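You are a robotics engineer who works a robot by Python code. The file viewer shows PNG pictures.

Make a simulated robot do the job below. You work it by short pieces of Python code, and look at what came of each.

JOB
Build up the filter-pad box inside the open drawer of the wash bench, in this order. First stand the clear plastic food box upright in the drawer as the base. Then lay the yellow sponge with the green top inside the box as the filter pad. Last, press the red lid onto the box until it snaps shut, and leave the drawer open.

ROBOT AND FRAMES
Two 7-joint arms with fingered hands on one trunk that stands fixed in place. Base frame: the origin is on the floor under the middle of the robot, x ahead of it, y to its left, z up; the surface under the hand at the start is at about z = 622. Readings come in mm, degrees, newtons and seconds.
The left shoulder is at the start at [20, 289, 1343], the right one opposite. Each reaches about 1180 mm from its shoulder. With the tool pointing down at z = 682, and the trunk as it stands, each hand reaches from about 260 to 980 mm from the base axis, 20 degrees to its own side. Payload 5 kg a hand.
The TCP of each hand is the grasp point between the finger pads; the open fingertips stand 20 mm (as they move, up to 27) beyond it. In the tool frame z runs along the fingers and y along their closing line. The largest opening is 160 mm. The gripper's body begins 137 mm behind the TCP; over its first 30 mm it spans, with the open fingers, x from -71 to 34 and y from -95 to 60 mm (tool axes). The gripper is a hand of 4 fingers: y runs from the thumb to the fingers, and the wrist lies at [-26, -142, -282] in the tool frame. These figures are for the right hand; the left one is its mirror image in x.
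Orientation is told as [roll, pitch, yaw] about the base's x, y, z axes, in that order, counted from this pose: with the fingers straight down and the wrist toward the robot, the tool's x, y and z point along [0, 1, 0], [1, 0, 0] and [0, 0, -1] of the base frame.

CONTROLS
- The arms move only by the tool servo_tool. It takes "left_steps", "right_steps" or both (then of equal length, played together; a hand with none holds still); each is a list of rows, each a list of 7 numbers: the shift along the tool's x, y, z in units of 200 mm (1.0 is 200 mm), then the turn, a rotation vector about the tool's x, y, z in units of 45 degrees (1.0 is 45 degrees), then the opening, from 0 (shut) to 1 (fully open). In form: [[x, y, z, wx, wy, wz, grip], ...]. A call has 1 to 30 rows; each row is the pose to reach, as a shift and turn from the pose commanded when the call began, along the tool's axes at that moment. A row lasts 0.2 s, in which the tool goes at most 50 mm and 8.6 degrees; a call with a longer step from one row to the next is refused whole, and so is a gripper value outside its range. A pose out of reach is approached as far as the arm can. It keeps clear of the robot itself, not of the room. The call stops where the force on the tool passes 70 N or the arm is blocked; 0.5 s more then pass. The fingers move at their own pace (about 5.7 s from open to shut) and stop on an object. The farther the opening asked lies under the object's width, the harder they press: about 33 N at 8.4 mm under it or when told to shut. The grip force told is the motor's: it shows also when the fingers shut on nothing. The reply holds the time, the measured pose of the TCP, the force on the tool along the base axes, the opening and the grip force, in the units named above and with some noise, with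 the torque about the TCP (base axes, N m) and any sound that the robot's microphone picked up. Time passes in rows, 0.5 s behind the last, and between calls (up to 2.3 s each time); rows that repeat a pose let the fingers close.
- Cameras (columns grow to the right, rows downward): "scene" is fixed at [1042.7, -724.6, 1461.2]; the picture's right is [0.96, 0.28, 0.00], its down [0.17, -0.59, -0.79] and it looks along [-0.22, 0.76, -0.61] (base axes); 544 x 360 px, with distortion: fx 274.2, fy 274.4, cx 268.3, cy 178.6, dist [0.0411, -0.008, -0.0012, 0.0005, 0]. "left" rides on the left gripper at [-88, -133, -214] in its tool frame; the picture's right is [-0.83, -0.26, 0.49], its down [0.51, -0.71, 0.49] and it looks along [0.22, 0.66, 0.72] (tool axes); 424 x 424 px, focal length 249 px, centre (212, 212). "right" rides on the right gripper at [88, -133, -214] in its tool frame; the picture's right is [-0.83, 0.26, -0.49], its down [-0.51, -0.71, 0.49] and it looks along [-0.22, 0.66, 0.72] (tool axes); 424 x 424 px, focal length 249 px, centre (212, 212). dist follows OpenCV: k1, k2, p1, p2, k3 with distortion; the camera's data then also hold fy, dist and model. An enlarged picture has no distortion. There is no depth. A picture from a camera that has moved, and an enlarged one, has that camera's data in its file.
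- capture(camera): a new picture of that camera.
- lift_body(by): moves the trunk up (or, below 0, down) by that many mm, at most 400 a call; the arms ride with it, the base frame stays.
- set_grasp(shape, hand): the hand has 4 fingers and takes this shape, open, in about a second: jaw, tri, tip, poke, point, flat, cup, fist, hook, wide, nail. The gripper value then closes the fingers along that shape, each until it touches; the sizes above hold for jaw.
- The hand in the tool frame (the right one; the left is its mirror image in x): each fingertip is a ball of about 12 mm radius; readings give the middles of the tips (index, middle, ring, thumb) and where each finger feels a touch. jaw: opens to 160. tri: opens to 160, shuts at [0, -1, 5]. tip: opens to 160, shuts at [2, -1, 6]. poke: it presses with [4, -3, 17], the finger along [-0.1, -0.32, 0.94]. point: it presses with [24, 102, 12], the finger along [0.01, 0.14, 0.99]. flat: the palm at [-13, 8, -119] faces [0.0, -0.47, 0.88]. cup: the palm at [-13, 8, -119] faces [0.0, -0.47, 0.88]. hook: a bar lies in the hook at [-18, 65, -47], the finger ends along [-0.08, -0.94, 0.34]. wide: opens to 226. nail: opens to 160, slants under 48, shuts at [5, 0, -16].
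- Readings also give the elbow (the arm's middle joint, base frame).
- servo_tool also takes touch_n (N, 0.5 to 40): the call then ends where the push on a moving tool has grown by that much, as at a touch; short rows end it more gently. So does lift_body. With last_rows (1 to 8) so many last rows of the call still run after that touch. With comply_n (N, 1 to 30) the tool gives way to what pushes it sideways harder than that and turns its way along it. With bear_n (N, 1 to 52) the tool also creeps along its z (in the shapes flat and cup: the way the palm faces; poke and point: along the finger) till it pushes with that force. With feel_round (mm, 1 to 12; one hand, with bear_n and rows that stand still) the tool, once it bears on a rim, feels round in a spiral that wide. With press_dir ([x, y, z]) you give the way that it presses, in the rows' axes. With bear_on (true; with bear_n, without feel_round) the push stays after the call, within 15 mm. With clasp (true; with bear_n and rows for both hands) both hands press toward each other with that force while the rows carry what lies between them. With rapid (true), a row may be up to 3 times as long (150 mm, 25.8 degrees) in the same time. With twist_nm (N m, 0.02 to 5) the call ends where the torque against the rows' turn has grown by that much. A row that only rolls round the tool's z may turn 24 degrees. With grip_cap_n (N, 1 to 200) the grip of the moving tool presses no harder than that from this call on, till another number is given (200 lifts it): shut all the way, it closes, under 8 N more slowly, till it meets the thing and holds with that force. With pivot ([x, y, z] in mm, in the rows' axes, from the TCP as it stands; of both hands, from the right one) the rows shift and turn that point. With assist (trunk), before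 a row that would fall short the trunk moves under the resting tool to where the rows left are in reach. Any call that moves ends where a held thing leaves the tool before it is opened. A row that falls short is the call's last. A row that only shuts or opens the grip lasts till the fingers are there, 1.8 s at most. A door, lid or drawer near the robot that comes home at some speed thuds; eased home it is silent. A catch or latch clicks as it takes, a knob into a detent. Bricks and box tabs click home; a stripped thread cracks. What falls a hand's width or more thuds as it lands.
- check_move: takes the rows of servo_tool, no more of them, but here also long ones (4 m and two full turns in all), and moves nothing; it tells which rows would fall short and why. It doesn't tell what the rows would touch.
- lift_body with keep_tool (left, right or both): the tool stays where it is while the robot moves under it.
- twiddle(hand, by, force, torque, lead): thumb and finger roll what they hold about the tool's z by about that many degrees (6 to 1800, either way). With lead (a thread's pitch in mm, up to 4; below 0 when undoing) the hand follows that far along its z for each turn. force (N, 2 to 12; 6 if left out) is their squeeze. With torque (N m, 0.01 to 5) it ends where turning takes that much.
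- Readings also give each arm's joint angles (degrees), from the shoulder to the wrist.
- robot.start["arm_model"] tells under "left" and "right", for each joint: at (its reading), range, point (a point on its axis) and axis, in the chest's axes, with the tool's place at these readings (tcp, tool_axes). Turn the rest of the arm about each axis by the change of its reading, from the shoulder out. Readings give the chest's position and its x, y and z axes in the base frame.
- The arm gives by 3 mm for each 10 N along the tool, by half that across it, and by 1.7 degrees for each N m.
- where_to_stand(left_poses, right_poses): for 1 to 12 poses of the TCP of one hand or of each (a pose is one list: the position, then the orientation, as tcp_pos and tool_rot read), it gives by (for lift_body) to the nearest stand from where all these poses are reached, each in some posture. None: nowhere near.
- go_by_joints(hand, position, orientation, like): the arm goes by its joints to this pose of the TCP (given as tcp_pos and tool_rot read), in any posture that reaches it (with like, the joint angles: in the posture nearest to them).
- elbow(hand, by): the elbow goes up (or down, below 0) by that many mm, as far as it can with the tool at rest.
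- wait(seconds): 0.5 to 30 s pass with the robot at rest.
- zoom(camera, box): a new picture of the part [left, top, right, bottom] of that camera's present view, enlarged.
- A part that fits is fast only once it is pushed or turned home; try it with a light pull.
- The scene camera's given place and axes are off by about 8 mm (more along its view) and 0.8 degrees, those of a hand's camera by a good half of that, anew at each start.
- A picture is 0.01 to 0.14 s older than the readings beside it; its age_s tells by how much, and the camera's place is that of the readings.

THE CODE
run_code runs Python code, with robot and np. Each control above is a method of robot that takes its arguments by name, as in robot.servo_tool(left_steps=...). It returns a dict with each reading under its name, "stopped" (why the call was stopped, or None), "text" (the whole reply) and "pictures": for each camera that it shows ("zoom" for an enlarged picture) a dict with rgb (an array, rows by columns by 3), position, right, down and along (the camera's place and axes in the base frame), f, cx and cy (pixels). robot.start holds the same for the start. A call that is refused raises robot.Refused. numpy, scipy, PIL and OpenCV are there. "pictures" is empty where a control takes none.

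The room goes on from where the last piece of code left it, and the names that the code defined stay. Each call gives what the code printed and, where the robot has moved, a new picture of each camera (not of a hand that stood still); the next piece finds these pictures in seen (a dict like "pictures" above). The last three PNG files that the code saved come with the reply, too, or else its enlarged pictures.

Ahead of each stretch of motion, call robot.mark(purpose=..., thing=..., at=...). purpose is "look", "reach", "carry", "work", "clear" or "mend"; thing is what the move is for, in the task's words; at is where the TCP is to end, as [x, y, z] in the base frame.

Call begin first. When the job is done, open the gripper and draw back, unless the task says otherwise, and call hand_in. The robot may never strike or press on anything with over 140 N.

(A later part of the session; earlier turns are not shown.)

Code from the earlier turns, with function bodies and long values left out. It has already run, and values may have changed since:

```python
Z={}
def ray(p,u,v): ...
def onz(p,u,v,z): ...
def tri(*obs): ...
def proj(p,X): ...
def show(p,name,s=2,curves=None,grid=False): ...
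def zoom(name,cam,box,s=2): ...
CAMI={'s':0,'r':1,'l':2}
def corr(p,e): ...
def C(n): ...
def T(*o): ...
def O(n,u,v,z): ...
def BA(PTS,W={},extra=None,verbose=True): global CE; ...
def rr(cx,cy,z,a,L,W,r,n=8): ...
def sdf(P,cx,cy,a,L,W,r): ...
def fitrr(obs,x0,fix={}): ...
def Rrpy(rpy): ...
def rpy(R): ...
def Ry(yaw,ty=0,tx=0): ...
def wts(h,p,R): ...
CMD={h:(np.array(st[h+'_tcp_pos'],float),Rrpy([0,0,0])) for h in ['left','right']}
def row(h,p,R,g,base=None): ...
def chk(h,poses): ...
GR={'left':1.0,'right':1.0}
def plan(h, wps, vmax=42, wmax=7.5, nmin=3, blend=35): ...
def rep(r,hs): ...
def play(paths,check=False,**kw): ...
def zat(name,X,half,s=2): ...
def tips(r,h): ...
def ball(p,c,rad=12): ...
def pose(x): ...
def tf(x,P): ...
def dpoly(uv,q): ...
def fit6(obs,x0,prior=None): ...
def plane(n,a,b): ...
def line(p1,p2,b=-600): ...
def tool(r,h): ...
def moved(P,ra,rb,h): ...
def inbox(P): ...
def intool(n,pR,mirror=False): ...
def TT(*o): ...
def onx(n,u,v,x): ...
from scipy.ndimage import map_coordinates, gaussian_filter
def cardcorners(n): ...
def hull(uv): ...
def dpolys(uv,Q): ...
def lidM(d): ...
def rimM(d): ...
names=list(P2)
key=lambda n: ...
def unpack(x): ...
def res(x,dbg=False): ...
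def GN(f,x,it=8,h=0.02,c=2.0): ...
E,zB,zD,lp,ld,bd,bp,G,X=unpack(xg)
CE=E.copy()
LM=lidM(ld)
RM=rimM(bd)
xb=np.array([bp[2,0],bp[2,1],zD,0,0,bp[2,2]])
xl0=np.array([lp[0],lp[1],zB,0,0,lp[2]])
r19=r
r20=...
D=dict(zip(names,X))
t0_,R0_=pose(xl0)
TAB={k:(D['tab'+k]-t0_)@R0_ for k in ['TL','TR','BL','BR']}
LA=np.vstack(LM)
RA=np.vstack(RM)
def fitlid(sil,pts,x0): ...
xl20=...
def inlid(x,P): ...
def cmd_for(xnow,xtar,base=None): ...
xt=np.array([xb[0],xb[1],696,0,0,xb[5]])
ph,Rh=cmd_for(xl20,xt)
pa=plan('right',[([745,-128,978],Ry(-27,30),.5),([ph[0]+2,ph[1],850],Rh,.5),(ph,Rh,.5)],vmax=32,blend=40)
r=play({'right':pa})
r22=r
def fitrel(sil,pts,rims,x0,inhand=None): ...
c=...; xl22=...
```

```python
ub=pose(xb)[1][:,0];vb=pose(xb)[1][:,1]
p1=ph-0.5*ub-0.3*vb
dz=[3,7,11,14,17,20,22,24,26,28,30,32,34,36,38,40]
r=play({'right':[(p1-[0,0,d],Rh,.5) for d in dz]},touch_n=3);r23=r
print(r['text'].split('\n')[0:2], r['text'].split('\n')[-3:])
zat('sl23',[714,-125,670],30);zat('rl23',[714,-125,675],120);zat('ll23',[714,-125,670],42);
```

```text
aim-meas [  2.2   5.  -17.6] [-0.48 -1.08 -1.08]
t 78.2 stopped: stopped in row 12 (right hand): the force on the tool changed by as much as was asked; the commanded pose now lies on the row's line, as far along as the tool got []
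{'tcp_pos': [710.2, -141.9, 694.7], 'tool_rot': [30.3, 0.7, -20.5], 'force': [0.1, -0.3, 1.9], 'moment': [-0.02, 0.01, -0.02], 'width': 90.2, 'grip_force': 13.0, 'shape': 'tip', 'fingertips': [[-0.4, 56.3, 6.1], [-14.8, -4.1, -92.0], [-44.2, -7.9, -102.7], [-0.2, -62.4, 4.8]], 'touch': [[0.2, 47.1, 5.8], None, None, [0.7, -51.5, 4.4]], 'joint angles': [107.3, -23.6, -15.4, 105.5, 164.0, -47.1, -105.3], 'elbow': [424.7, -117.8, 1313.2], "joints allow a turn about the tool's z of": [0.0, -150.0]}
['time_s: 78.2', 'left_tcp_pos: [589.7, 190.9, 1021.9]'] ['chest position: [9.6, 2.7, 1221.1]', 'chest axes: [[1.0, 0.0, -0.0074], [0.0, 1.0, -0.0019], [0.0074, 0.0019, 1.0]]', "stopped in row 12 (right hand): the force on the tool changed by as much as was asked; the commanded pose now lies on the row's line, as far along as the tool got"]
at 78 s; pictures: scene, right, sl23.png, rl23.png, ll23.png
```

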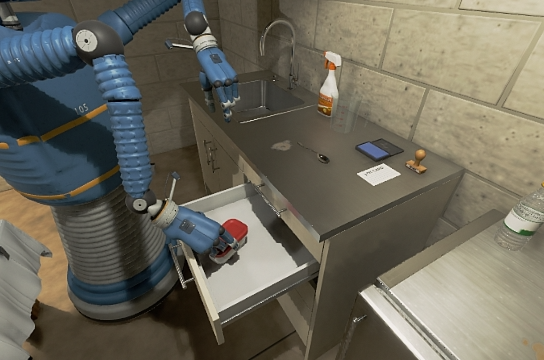

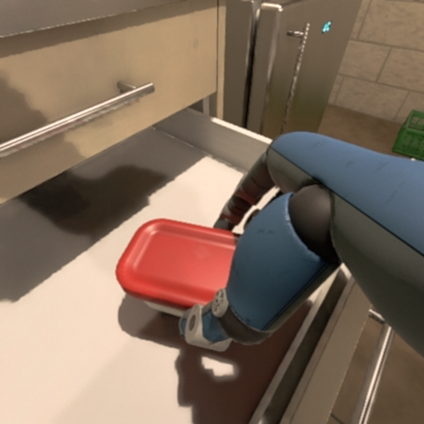

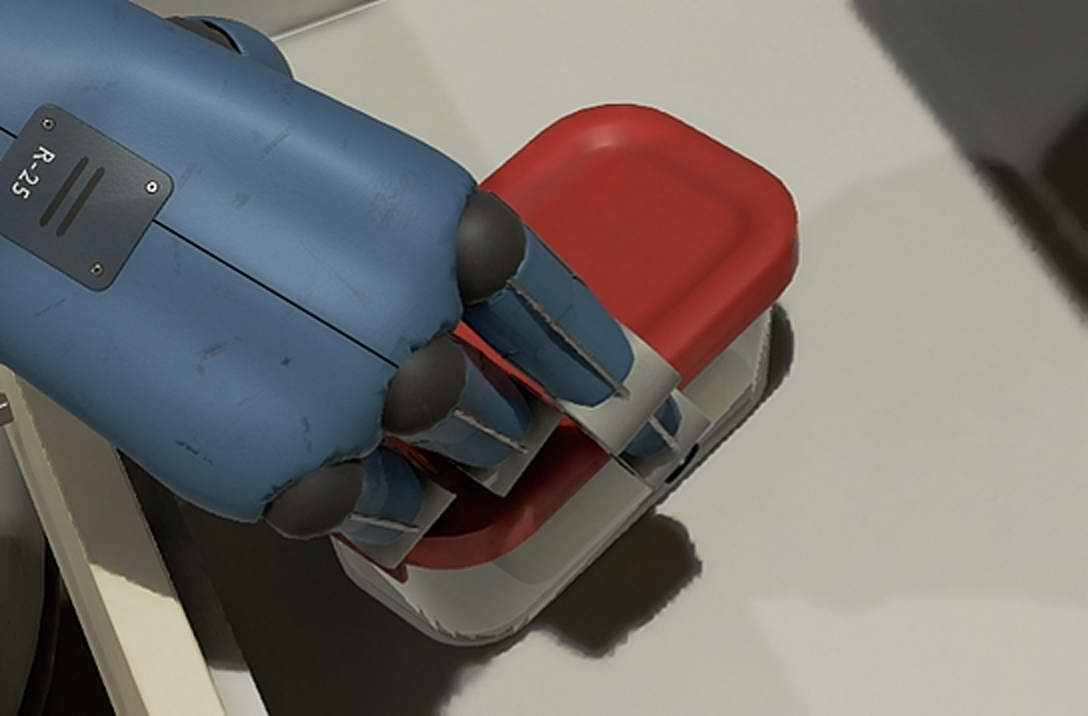

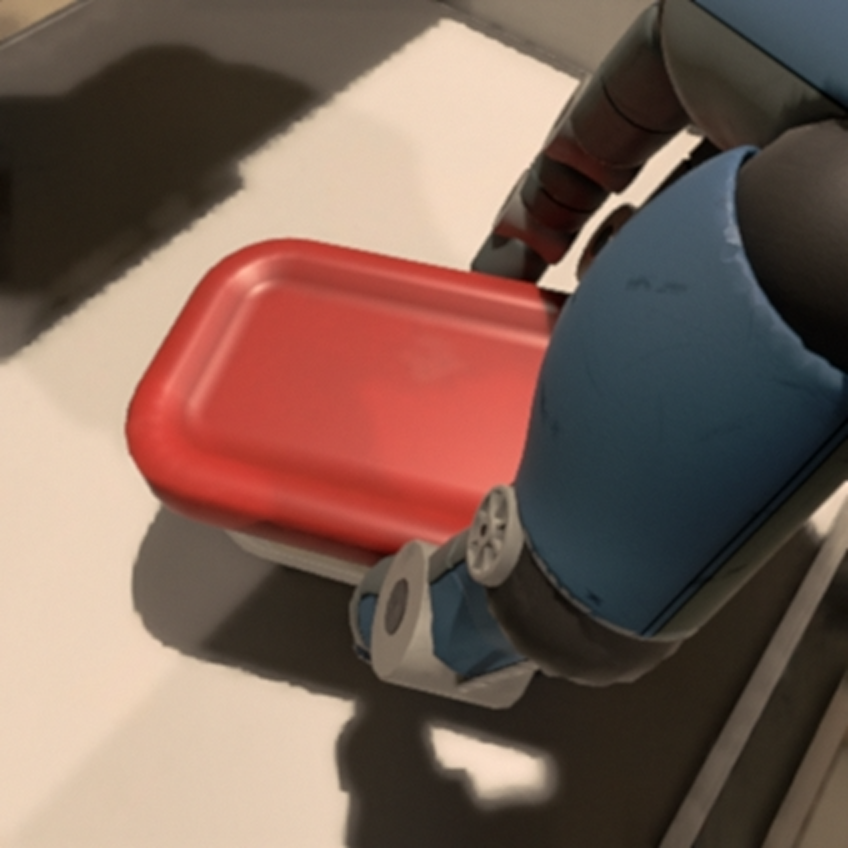

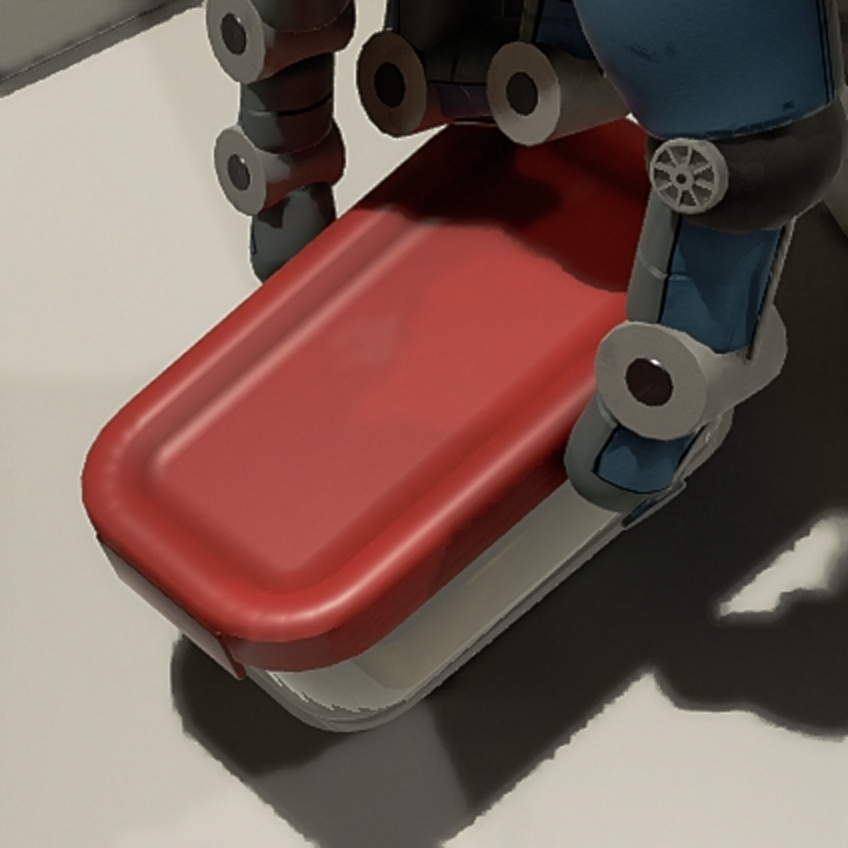

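```python
# bottom outline of the box, fitted on the pictures from before the touch
botobs={'sl22':[(770,450),(620,596),(545,668),(515,688),(475,693),(440,679),(400,652),(362,624)],'ll22':[(752,480),(725,518),(600,620),(450,743),(410,771),(365,782),(320,768),(280,731)],'rl22':[(245,562),(280,581),(340,598)],
'sb17':[(770,385),(650,496),(540,598),(490,621),(440,611),(365,558)],'lb17':[(732,410),(700,452),(550,574),(400,696),(350,732),(300,742),(255,727)]}
def f(d): return np.concatenate([dpolys(hull(proj(c(n) if '22' in n else C(n),tf(xb,rr(0,0,d[3],0,d[0],d[1],d[2])))),np.array(Q)/2) for n,Q in botobs.items()])
bdim=GN(f,[140,73,21,2]);print(bdim,f(bdim).round(1));BM=rr(0,0,bdim[3],0,*bdim[:3])
def fitboth(sil,pts,bots,x0):
    def cams(x): return lambda n: corr(Z[n],CE[CAMI[n[0]]]+{'s':np.zeros(6),'r':x[6:12],'l':x[12:18]}[n[0]])
    bx=lambda x:np.array([x[18],x[19],zD,0,0,x[20]])
    def f(x):
        c=cams(x);R=[x[6:18]/np.tile([.8,.8,.8,.12,.12,.12],2)]
        R+=[dpolys(hull(proj(c(n),tf(x,LA))),np.array(Q)/2) for n,Q in sil.items()]
        R+=[(proj(c(n),tf(x,TAB[k][None]))[0]-[u/2,v/2])*.6 for n,k,u,v in pts]
        R+=[dpolys(hull(proj(c(n),tf(bx(x),BM))),np.array(Q)/2) for n,Q in bots.items()]
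        return np.concatenate(R)
    x=GN(f,np.r_[x0,np.zeros(12),xb[0],xb[1],xb[5]],8);print(x.round(2),f(x)[12:].round(1));print('lid in box',inlid(bx(x),tf(x,np.array([[0,0,10.]]))),'yaw',x[5]-x[20]);return x[:6],bx(x),cams(x)
xl23,xb23,c23=fitboth({'sl23':[(500,168),(560,119),(620,103),(665,112),(730,148),(775,177),(797,215),(797,262),(770,303),(710,357),(590,472),(510,548),(450,569)],
'll23':[(420,148),(350,208),(230,311),(140,389),(100,431),(82,485),(275,671),(320,665),(370,643),(450,578),(540,503)],
'rl23':[(126,425),(155,354),(205,279),(245,246),(290,238),(400,258),(545,290)]},
[('ll23','FTL',220,636),('ll23','FBL',241,680),('sl23','BR',404,583),('ll23','FTR',98,535)],
{'sl23':[(765,400),(620,541),(540,617),(510,639),(470,645),(435,631),(395,604),(356,574)],'ll23':[(730,430),(600,553),(450,675),(400,715),(345,732),(300,719),(265,687)],'rl23':[(240,545),(275,564),(345,582)]},xl22-[0,0,24,0,0,0])
print(xb)
for n in ['sl23','ll23']: show(c23(n),n,2,[tf(xl23,m) for m in LM[:2]]+[tf(xb23,RM[1]),tf(xb23,BM)])
```

```text
rms 1.178382176048065
[144.43034839  75.84935016  21.99991219   5.4547012 ] [ 0.9  0.4  0.2 -0.5 -0.3  0.5 -0.3 -0.5 -0.7 -2.7 -1.6 -0.5 -0.4 -0.9 -0.5  0.7  0.5  0.1  0.2 -1.1  0.4  1.3  0.2 -0.8 -1.4 -0.9 -0.9  0.6  2.   2.2  2.5
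  2.7]
rms 0.669695300328822
[ 713.35 -125.35  673.4     0.13   -0.12   68.83   -0.09   -0.77   -0.15    0.08   -0.02    0.     -0.01    0.39    0.11   -0.09   -0.08    0.02  714.86
 -124.1    68.44] [ 0.7  0.5  0.7  0.3 -0.1  0.5  0.   0.7  0.6  1.6  0.9 -0.1 -0.2  0.1 -0.1 -0.4 -0.3  0.5  0.  -0.5  1.3  1.2  0.6  0.   0.1 -1.1  0.6 -0.1  0.6  0.1  0.7
 -0.  -0.5  0.3 -1.4 -0.8 -0.5  0.5 -1.2 -0.1 -0.3 -0.1 -0.8 -0.4  1.2  0.5  0.9 -0.4 -1.6 -0.1  0.1 -0.2  0.2  1.2  1.4 -0.9  0.3]
lid in box [[-1.7  0.9 60.8]] yaw 0.38366313763211224
[ 714.10344152 -124.82553446  622.58769419    0.            0.           68.40842379]
at 78 s; pictures: sl23.png, ll23.png
```

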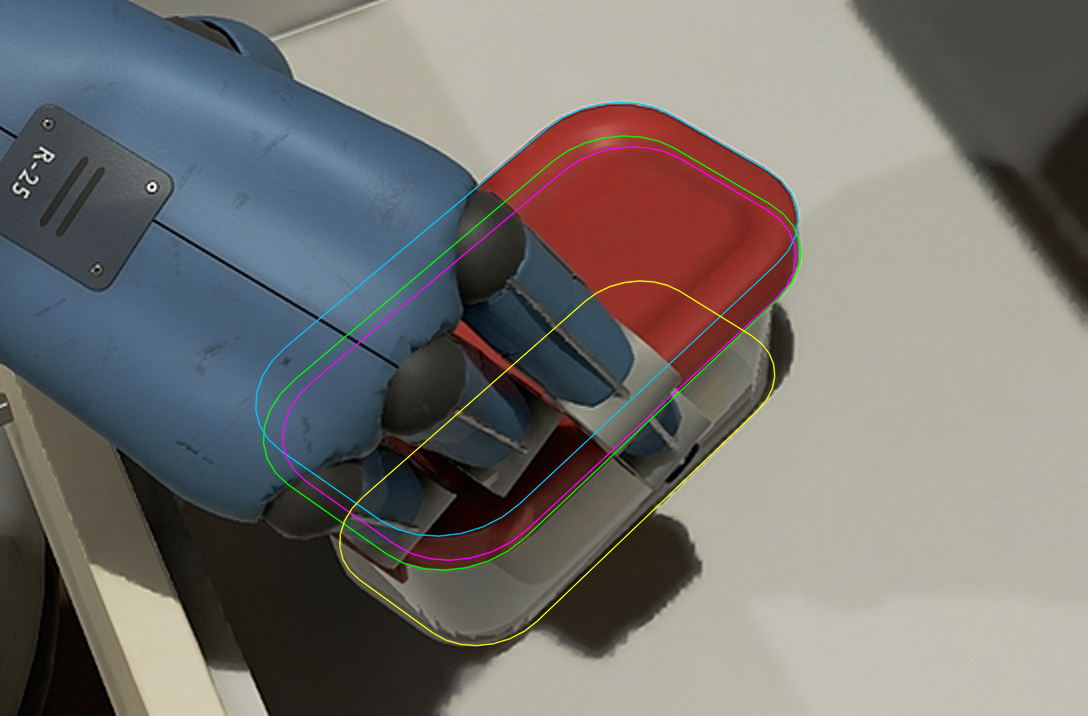

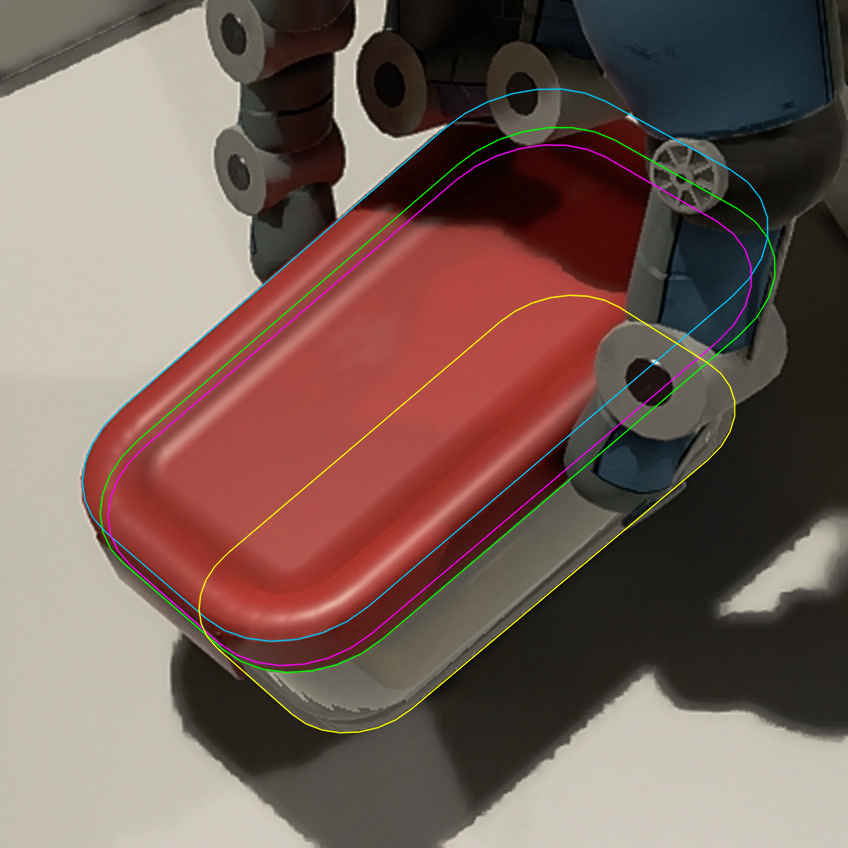

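```python
robot.mark(purpose="work",thing="red lid",at=[711,-141,688])
p0,Rc=CMD['right'];p1=p0+1.3*ub-0.7*vb
r=play({'right':[(p1+[0,0,0.5],Rc,.5)]+[(p1-[0,0,d],Rc,.5) for d in [0,1,2,3,4,5,6,7.5,9,10.5,12,13.5,15,16.5]]},touch_n=9);r24=r
zat('sl24',[714,-125,670],30);zat('ll24',[714,-125,670],42);
```

```text
aim-meas [ -0.4  -0.2 -14.2] [ 0.04  0.09 -0.  ]
t 80.5 stopped: stopped in row 9 (right hand): the force on the tool changed by as much as was asked; the commanded pose now lies on the row's line, as far along as the tool got []
{'tcp_pos': [711.7, -140.7, 692.4], 'tool_rot': [30.3, 0.6, -20.5], 'force': [0.0, -0.1, 0.4], 'moment': [0.02, -0.02, -0.04], 'width': 90.2, 'grip_force': 12.4, 'shape': 'tip', 'fingertips': [[-0.7, 54.6, 6.3], [-14.8, -4.1, -92.0], [-44.2, -7.9, -102.7], [-0.2, -62.4, 4.8]], 'touch': [[0.1, 45.6, 6.1], None, None, [-0.1, -51.6, 4.0]], 'joint angles': [107.2, -23.5, -15.4, 105.3, 163.9, -46.8, -105.3], 'elbow': [426.1, -118.6, 1312.7], "joints allow a turn about the tool's z of": [0.0, -150.0]}
at 81 s; pictures: scene, sl24.png, ll24.png
```

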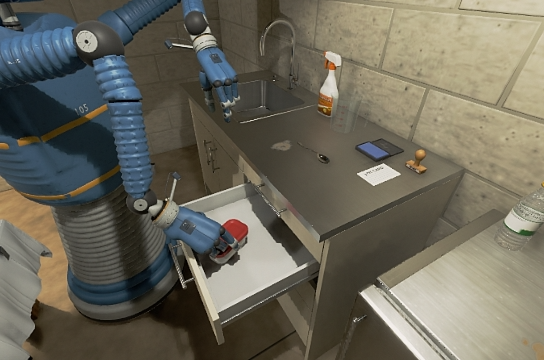

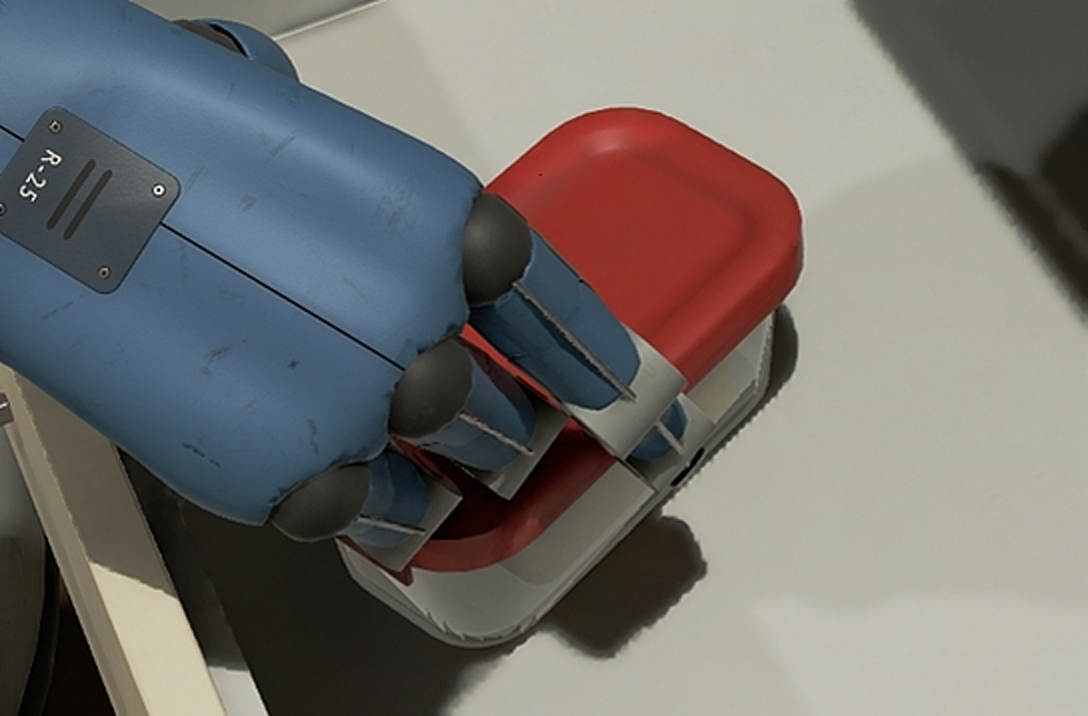

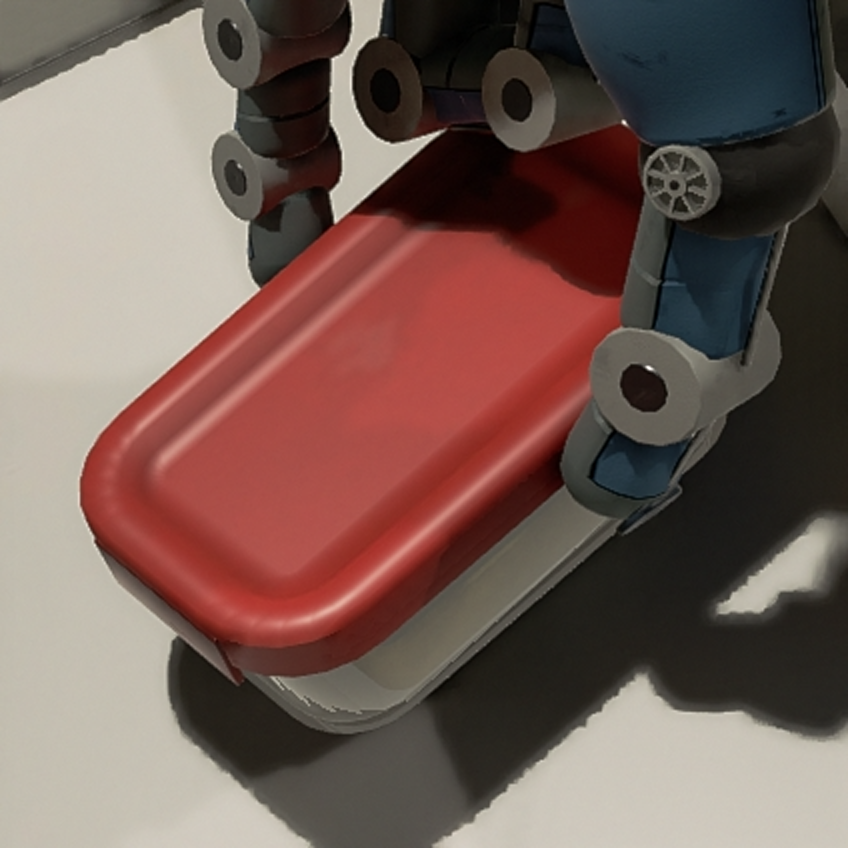

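```python
print('\n'.join(r24['text'].split('\n')[10:]));print(r24.keys())
def autoedge(p,curve,kind='red',step=12,win=7,closed=True):
    im=p['rgb'].astype(float);g=gaussian_filter((im[...,0]-im[...,1])/(im[...,0]+im[...,1]+10),0.6);G_=gaussian_filter(im[...,1],0.6)
    uv=hull(proj(p,curve));s=np.r_[0,np.cumsum(np.linalg.norm(np.diff(uv,axis=0),axis=1))];c0=uv.mean(0);out=[]
    at=lambda a:np.array([np.interp(a%s[-1],s,uv[:,0]),np.interp(a%s[-1],s,uv[:,1])])
    for a in np.arange(0,s[-1],step):
        q=at(a);d=at(a+2)-at(a-2);d/=np.linalg.norm(d);n=np.array([-d[1],d[0]]);n*=np.sign(n@(q-c0))
        Q=q+np.outer(np.arange(-win,win,.25),n);co=[Q[:,1]-.5,Q[:,0]-.5];v=map_coordinates(g,co,order=1,mode='nearest');w=map_coordinates(G_,co,order=3,mode='nearest')
        if v[0]>.35 and abs(v[-1])<.1 and w[-1]>70:
            i=np.gradient(w).argmax()
            if 6<i<len(v)-7 and v[i-6]>.2 and v[i+6]<.15: out.append(Q[i]*2)
    return out
LA0=np.vstack(LM);LA=np.vstack(LM+[np.array([[sx*84.2,sy*24.4,.5] for sx in(1,-1) for sy in (1,-1)])])
bots23={'sl23':[(765,400),(620,541),(540,617),(510,639),(470,645),(435,631),(395,604),(356,574)],'ll23':[(730,430),(600,553),(450,675),(400,715),(345,732),(300,719),(265,687)]}
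a=fitboth({n:autoedge(C(n),tf(xl23,LA)) for n in ['sl23','ll23']},[],bots23,xl23)
bots24={'sl24':[(768,401),(620,545),(543,618),(513,640),(473,646),(438,632),(398,605),(359,575)],'ll24':[(726,430),(600,551),(450,673),(398,715),(343,733),(298,720),(263,688)]}
xl24,xb24,c24=fitboth({n:autoedge(C(n),tf(xl23,LA)) for n in ['sl24','ll24']},[],bots24,xl23)
zat('ll24b',[730,-60,675],22,2);zat('sl24b',[710,-190,670],15,2);zat('rl24',[690,-70,670],45,2);
```

```text
left_elbow: [250.8, 623.3, 1408.3]
right_tcp_pos: [711.7, -140.7, 692.4]
right_tool_rot: [30.3, 0.6, -20.5]
right_force: [0.0, -0.1, 0.4]
right_moment: [0.02, -0.02, -0.04]
right_width: 90.2
right_grip_force: 12.4
right_shape: tip
right_fingertips: [[-0.7, 54.6, 6.3], [-14.8, -4.1, -92.0], [-44.2, -7.9, -102.7], [-0.2, -62.4, 4.8]]
right_touch: [[0.1, 45.6, 6.1], -, -, [-0.1, -51.6, 4.0]]
right_joint angles: [107.2, -23.5, -15.4, 105.3, 163.9, -46.8, -105.3]
right_elbow: [426.1, -118.6, 1312.7]
right joints allow a turn about the tool's z of: [0.0, -150.0]
trunk travel left (down, up): [-224.0, 466.0]
chest position: [8.3, 1.6, 1219.0]
chest axes: [[1.0, 0.0001, -0.0071], [-0.0001, 1.0, -0.002], [0.0071, 0.002, 1.0]]
stopped in row 9 (right hand): the force on the tool changed by as much as was asked; the commanded pose now lies on the row's line, as far along as the tool got
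dict_keys(['stopped', 'text', 'time_s', 'left_tcp_pos', 'left_tool_rot', 'left_force', 'left_moment', 'left_width', 'left_grip_force', 'left_shape', 'left_fingertips', 'left_joint angles', 'left_elbow', 'right_tcp_pos', 'right_tool_rot', 'right_force', 'right_moment', 'right_width', 'right_grip_force', 'right_shape', 'right_fingertips', 'right_touch', 'right_joint angles', 'right_elbow', "right joints allow a turn about the tool's z of", 'trunk travel left (down, up)', 'chest position', 'chest axes', 'stopped in row 9 (right hand)', 'pictures'])
rms 0.6185796657868152
[ 713.75 -125.07  672.95    0.33    0.09   69.22    0.      0.      0.      0.      0.      0.     -0.04    0.32    0.19   -0.1    -0.07   -0.02  714.88
 -124.12   68.47] [ 0.7  0.4  0.2  0.   0.1 -0.1 -0.4 -0.5 -0.7 -0.5 -0.2  3.9 -0.3 -0.3 -0.2 -0.5  0.1  0.4  0.4  0.7  0.5  0.4  0.2 -0.   0.  -0.2  0.2  0.5  0.7  0.  -0.1
 -0.   0.  -0.1 -0.3 -0.2 -0.1 -0.  -0.2  0.1  0.5  1.  -1.8 -0.5 -0.1 -0.   0.3  0.1  0.1 -0.3 -0.2 -0.2 -0.1 -0.2 -0.2 -0.1 -0.2  0.2  0.3  0.1  0.2  0.3
 -0.1 -0.3 -0.1 -0.8 -0.4  1.2  0.5  0.9 -0.3 -1.4  0.1  0.2 -0.   0.4  1.4]
lid in box [[-1.3  0.6 60.4]] yaw 0.7524487471819015
rms 0.6911604882952184
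[ 715.1  -124.84  671.45    0.21    0.25   69.32    0.      0.      0.      0.      0.      0.     -0.07    0.26    0.21   -0.09   -0.06   -0.02  716.02
 -124.15   68.5 ] [ 0.6  0.2  0.2  0.  -0.2 -0.1 -0.  -0.2 -0.3 -0.5 -0.5 -0.6 -0.3  5.  -0.3 -0.5 -0.4 -0.4 -0.   0.3  0.4  0.6  0.3  0.2  0.   0.1 -0.  -0.2  0.3  0.7  0.4
 -0.2 -0.3 -0.2 -0.1  0.1 -0.3 -0.2 -0.1  0.1 -0.1  0.3  0.8 -1.8 -0.3  0.2  0.3  0.1 -0.  -0.3 -0.4 -0.3 -0.4 -0.3 -0.1 -0.  -0.2  0.1  0.2  0.3  0.2 -0.1
 -0.2  0.1 -0.7 -0.4  1.   0.4  0.8  0.1 -1.4  0.2  0.3 -0.3  0.3  1.4]
lid in box [[-0.9  0.6 58.9]] yaw 0.8236596375827361
at 81 s; pictures: ll24b.png, sl24b.png, rl24.png
```

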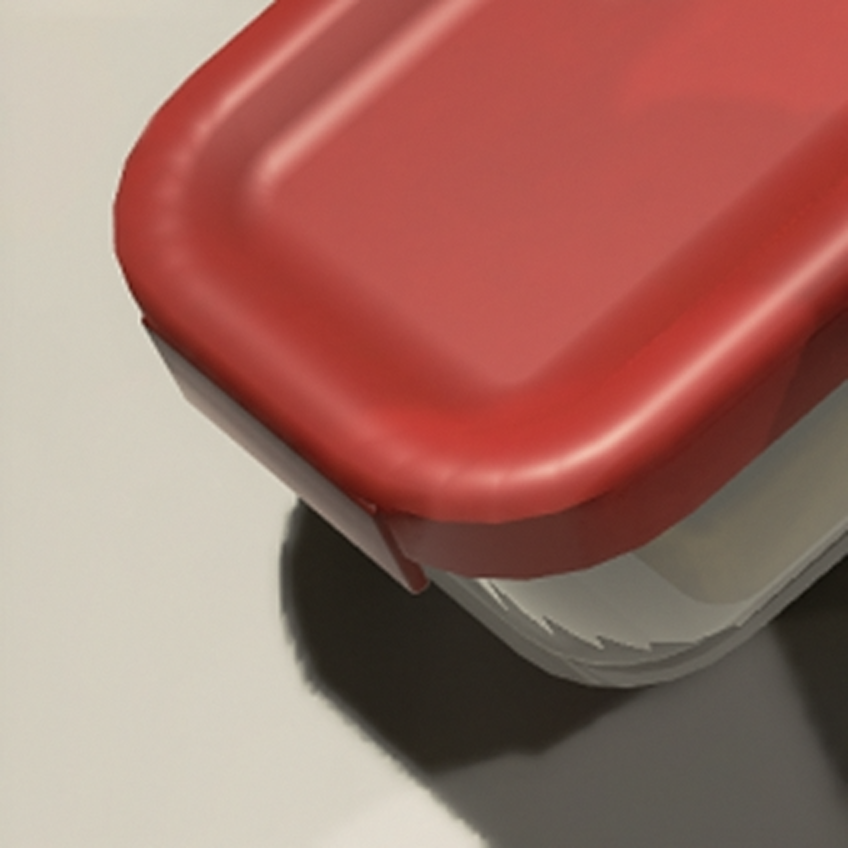

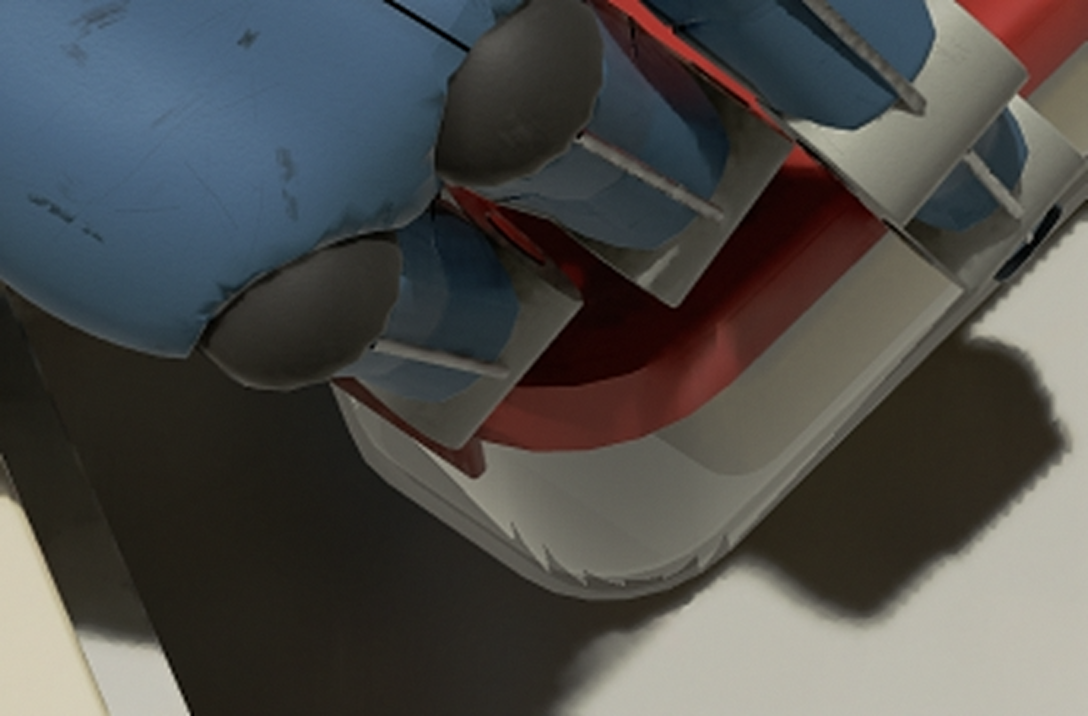

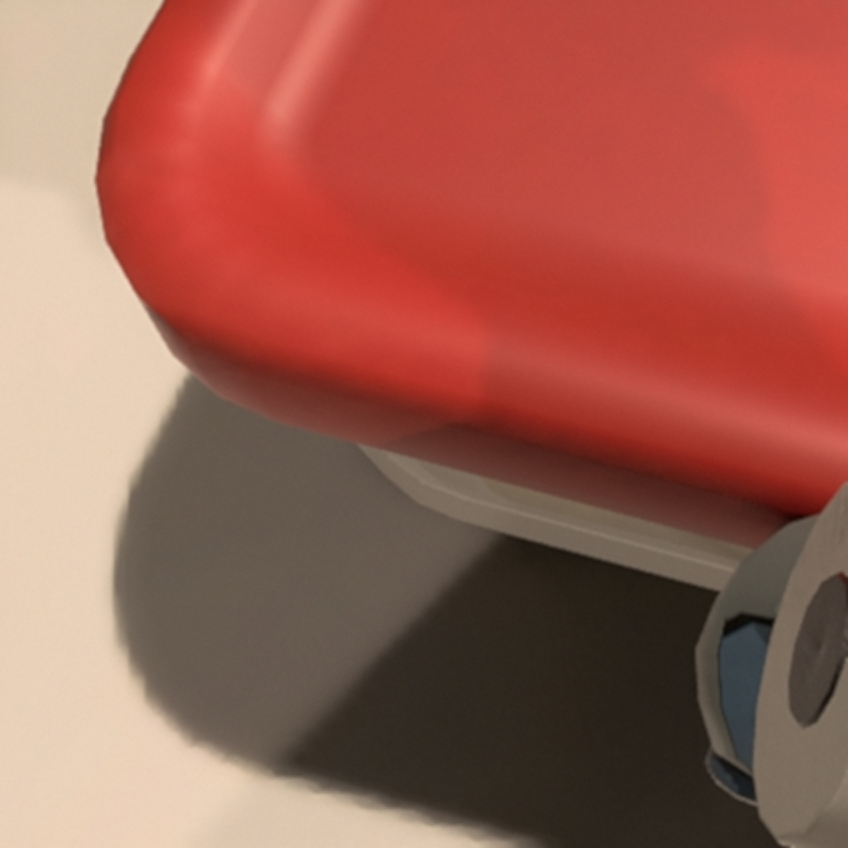

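```python
p0,Rc=CMD['right']
Rk=Ry(-21,0);ctr=np.array([715.5,-124.5,699.])
pk=ctr-Rk@[4,-3,17]
GR['right']=0.7
pa=plan('right',[(p0+[0,0,32],Rc,.7),(pk+[0,0,24],Rk,.7)],vmax=30,wmax=6,blend=12)
pa=[(p0,Rc,.7)]+pa
play({'right':pa+[(pk-[0,0,25],Rk,.7)]},check=True)
```

```text
11 right hand would fall short: row 5, 6, 7, 8, 9, 10, 11 (row 5: joint 2, 5 at its end (1 is at the shoulder); short by 3.0 mm and 3.0 degrees; another posture of the arm reaches the last pose; with assist the robot looks for a place from which the rows are in reach)
right fingertips at the last pose, as now bent (base frame): [[770.0, -148.0, 685.0], [709.0, -141.0, 783.0], [696.0, -168.0, 794.0], [661.0, -106.0, 686.0]]
at 81 s; pictures: scene
```

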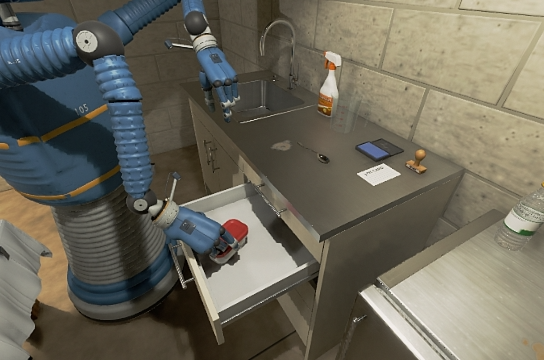

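```python
for yaw,ty,tx in [(-21,30,0),(-21,20,0),(-10,20,0),(0,20,0),(0,10,0),(10,10,0),(20,10,0),(15,0,0),(30,0,0),(45,0,0),(-21,15,-15),(-10,10,-15),(0,6,-18),(10,6,-18),(-21,6,-18)]:
    Rk=Ry(yaw,ty,tx);pk=ctr-Rk@[4,-3,17]
    pa=[(p0,Rc,.7)]+plan('right',[(p0+[0,0,32],Rc,.7),(pk+[0,0,28],Rk,.7)],vmax=30,wmax=6,blend=12)+[(pk-[0,0,25],Rk,.7)]
    print(yaw,ty,tx,(Rk@[-.1,-.32,.94]).round(2),(pk+Rk@[-26,-142,-282]).round(),robot.check_move(right_steps=[row('right',*q) for q in pa])['text'].split('\n')[0][:150])
```

```text
-21 30 0 [-0.16  0.47 -0.86] [ 523. -239.  943.] every row is in reach
-21 20 0 [-0.22  0.33 -0.92] [ 539. -196.  970.] right hand would fall short: row 5, 6, 7 (row 5: joint 2, 5 at its end (1 is at the shoulder); short by 6.0 mm and 4.0 degrees; another posture of the
-10 20 0 [-0.28  0.28 -0.92] [ 556. -229.  970.] every row is in reach
0 20 0 [-0.32  0.23 -0.92] [ 576. -255.  970.] every row is in reach
0 10 0 [-0.32  0.06 -0.94] [ 576. -206.  988.] every row is in reach
10 10 0 [-0.33  0.01 -0.94] [ 593. -229.  988.] every row is in reach
20 10 0 [-0.32 -0.05 -0.94] [ 613. -249.  988.] every row is in reach
15 0 0 [-0.28 -0.18 -0.94] [ 589. -189.  998.] every row is in reach
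30 0 0 [-0.23 -0.25 -0.94] [ 610. -220.  998.] every row is in reach
45 0 0 [-0.16 -0.3  -0.94] [ 638. -244.  998.] every row is in reach
-21 15 -15 [-0.01  0.16 -0.98] [ 484. -150.  934.] right hand would fall short: row 4, 5, 6, 7, 8, 9 (row 4: joint 2, 5 at its end (1 is at the shoulder); short by 5.0 mm and 5.0 degrees; another postu
-10 10 -15 [-0.05  0.08 -0.99] [ 495. -168.  942.] right hand would fall short: row 4, 5, 6, 7, 8, 9, 10 (row 4: joint 2, 5 at its end (1 is at the shoulder); short by 3.0 mm and 3.0 degrees; another p
0 6 -18 [-0.01 -0.   -1.  ] [ 492. -186.  936.] right hand would fall short: row 5, 6, 7, 8, 9, 10, 11 (row 5: joint 2, 5 at its end (1 is at the shoulder); short by 4.0 mm and 6.0 degrees; another 
10 6 -18 [-0.01 -0.   -1.  ] [ 506. -223.  936.] right hand would fall short: row 8, 9, 10, 11, 12 (row 8: joint 2, 5 at its end (1 is at the shoulder); short by 4.0 mm and 6.0 degrees; another postu
-21 6 -18 [-0.01  0.   -1.  ] [ 485. -102.  936.] right hand would fall short: row 4, 5, 6, 7, 8, 9, 10, 11 (row 4: joint 2, 5 at its end (1 is at the shoulder); short by 3.0 mm and 3.0 degrees; anoth
at 81 s; pictures: scene
```

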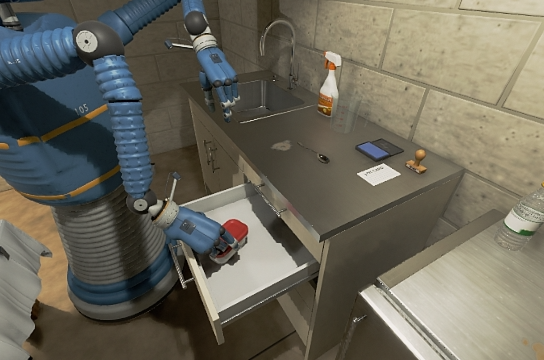

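```python
Rk=Ry(12,8);pk=ctr-Rk@[4,-3,17]
pa=[(p0,Rc,.7)]+plan('right',[(p0+[0,0,35],Rc,.7),(pk+[0,0,28],Rk,.7)],vmax=30,wmax=6.5,blend=10)
play({'right':pa+[(pk-[0,0,25],Rk,.7)]},check=True)
robot.mark(purpose="reach",thing="red lid",at=[float(a) for a in pk.round()])
r=play({'right':pa})
r=robot.set_grasp(shape='poke',hand='right');rep(r,['right']);r25=r
print(tips(r,'right'))
zat('sl25',[714,-125,690],34);zat('ll25',[714,-125,680],46);
```

```text
12 every row is in reach
right fingertips at the last pose, as now bent (base frame): [[775.0, -117.0, 685.0], [723.0, -157.0, 780.0], [727.0, -188.0, 786.0], [660.0, -141.0, 686.0]]
aim-meas [-1.7 -1.5  0.2] [-0.17 -0.14  0.  ]
t 84.9 stopped: None []
{'tcp_pos': [721.4, -128.6, 743.1], 'tool_rot': [8.2, 0.1, 12.0], 'force': [-0.3, 0.2, -0.1], 'moment': [-0.02, 0.0, -0.02], 'width': 111.2, 'grip_force': 0.0, 'shape': 'tip', 'fingertips': [[-0.3, 68.1, 6.1], [-15.3, -5.3, -74.2], [-44.3, -10.7, -86.7], [-0.2, -69.7, 5.5]], 'joint angles': [118.4, -14.2, -4.9, 100.2, 140.6, -26.6, -133.2], 'elbow': [418.7, -182.0, 1399.7], "joints allow a turn about the tool's z of": [20.0, -130.0]}
t 86.5 stopped: None []
{'tcp_pos': [721.1, -128.5, 744.3], 'tool_rot': [8.0, 0.1, 12.2], 'force': [-0.2, -0.5, 0.5], 'moment': [-0.05, -0.02, 0.01], 'width': 0.2, 'grip_force': 0.1, 'shape': 'poke', 'fingertips': [[3.3, 6.4, 6.5], [-16.3, -4.8, -68.8], [-44.4, -10.5, -81.5], [19.4, -2.0, -56.8]], 'joint angles': [118.5, -14.3, -4.9, 100.2, 140.5, -26.4, -133.2], 'elbow': [417.9, -180.3, 1399.3]}
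[[ 726.46350038 -123.07145066  738.31136779]
 [ 721.95529514 -154.62576074  810.17019885]
 [ 722.65276844 -184.75279047  818.84577436]
 [ 716.85645614 -117.85007869  803.25058534]]
at 86 s; pictures: scene, right, sl25.png, ll25.png
```

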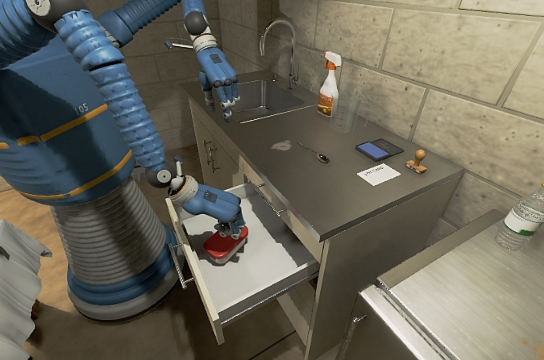

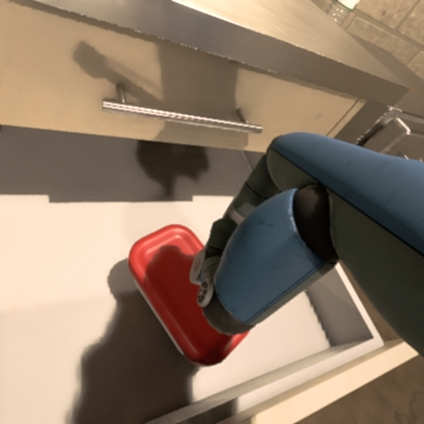

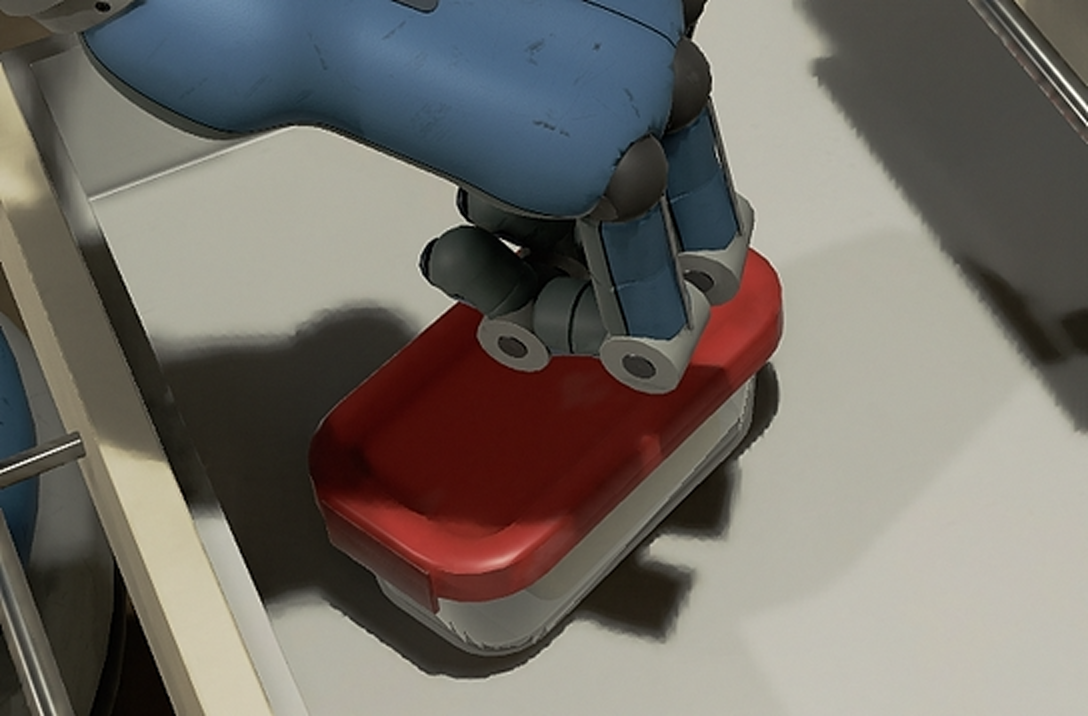

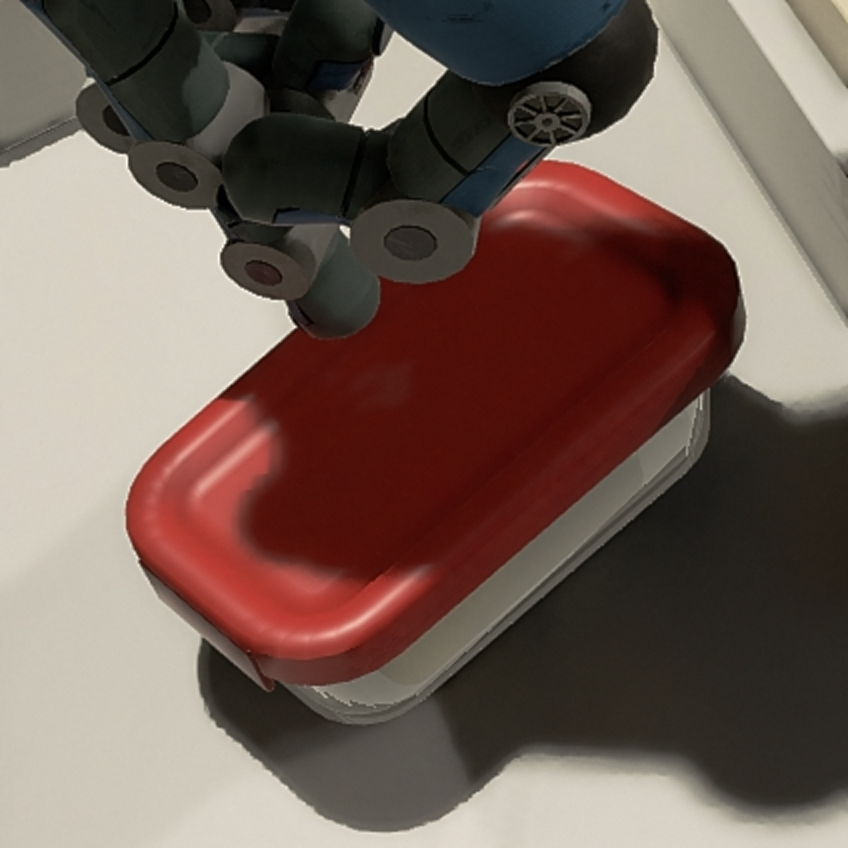

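```python
zat('rl25',[714,-125,685],85,0)
bots25={'sl25':[(748,437),(620,565),(550,632),(520,653),(488,657),(455,642),(415,615),(385,593)],'ll25':[(708,435),(680,480),(550,588),(430,692),(390,718),(352,724),(315,712)]}
xl25,xb25,c25=fitboth({n:autoedge(C(n),tf(xl24,LA)) for n in ['sl25','ll25','rl25']},[],bots25,xl24)
ctr=tf(xl25,np.array([[0,0,26.]]))[0];sh=ctr+[0,0,12]-tips(r25,'right')[0];print(ctr,sh)
p0,Rc=CMD['right'];pc=p0+sh
if np.abs(inlid(xb25,[ctr])[0,:2]).max()<2.5:
    robot.mark(purpose="work",thing="red lid",at=[float(a) for a in (pc-[0,0,8]).round()])
    GR['right']=0.0
    pa=plan('right',[(pc+[0,0,6],Rc,0.0)],vmax=9)+[(pc-[0,0,d],Rc,0.0) for d in np.arange(-4,36,2.)]
    r=play({'right':pa},touch_n=35);r26=r
    print(r['text'].split('\n')[-3:],tips(r,'right')[0])
    zat('sl26',[714,-125,690],34);zat('ll26',[714,-125,680],46);zat('rl26',[714,-125,685],85,0)
```

```text
rms 0.6387096623695743
[ 714.06 -124.9   664.71    0.74    1.14   69.14   -0.6    -0.24   -0.47    0.01   -0.08    0.01   -0.14    0.2    -0.18   -0.05   -0.01   -0.    715.56
 -124.95   69.06] [ 0.2  0.4  0.6  0.2 -0.2 -0.  -0.4 -0.5 -0.6 -1.  -0.   3.8 -0.9 -0.2  0.2 -0.6  0.9  0.8  0.4 -0.2 -0.2  0.  -0.  -0.   0.1  0.2 -0.1  0.5  0.2  0.1  0.1
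  0.  -0.   0.2  0.1 -1.1 -0.1  0.5  0.8  0.3 -0.5  0.2  0.4  0.8  0.3  0.8 -0.6 -0.7  0.5  0.  -0.3  0.5 -0.7  0.6  0.1  0.2 -0.  -0.3]
lid in box [[-0.3  1.3 52.1]] yaw 0.08016990120184175
[ 714.5524395  -124.53999794  690.70095399] [-11.91106087  -1.46854728 -35.6104138 ]
aim-meas [-10.7  -2.  -29.3] [-0.89  0.83 -0.31]
t 91.8 stopped: stopped in row 22 (right hand): the force on the tool changed by as much as was asked; the commanded pose now lies on the row's line, as far along as the tool got ['heard: snap']
{'tcp_pos': [718.5, -129.5, 703.0], 'tool_rot': [8.7, -1.0, 12.3], 'force': [-1.5, 0.1, 7.6], 'moment': [-0.05, 0.01, 0.02], 'width': 0.2, 'grip_force': 0.0, 'shape': 'poke', 'fingertips': [[4.9, 3.5, 5.0], [-15.2, -5.4, -72.4], [-45.0, -10.4, -85.3], [11.2, -5.4, -65.1]], 'touch': [[-2.8, 9.2, 18.6], None, None, None], 'joint angles': [113.3, -16.2, -7.7, 98.5, 144.5, -31.0, -134.7], 'elbow': [426.3, -169.9, 1359.6], "joints allow a turn about the tool's z of": [20.0, -120.0]}
['chest axes: [[1.0, -0.0002, -0.0071], [0.0001, 1.0, -0.0019], [0.0071, 0.0019, 1.0]]', 'heard: snap', "stopped in row 22 (right hand): the force on the tool changed by as much as was asked; the commanded pose now lies on the row's line, as far along as the tool got"] [ 720.79782424 -123.26750615  698.86043188]
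at 92 s; pictures: scene, right, sl26.png, ll26.png
```

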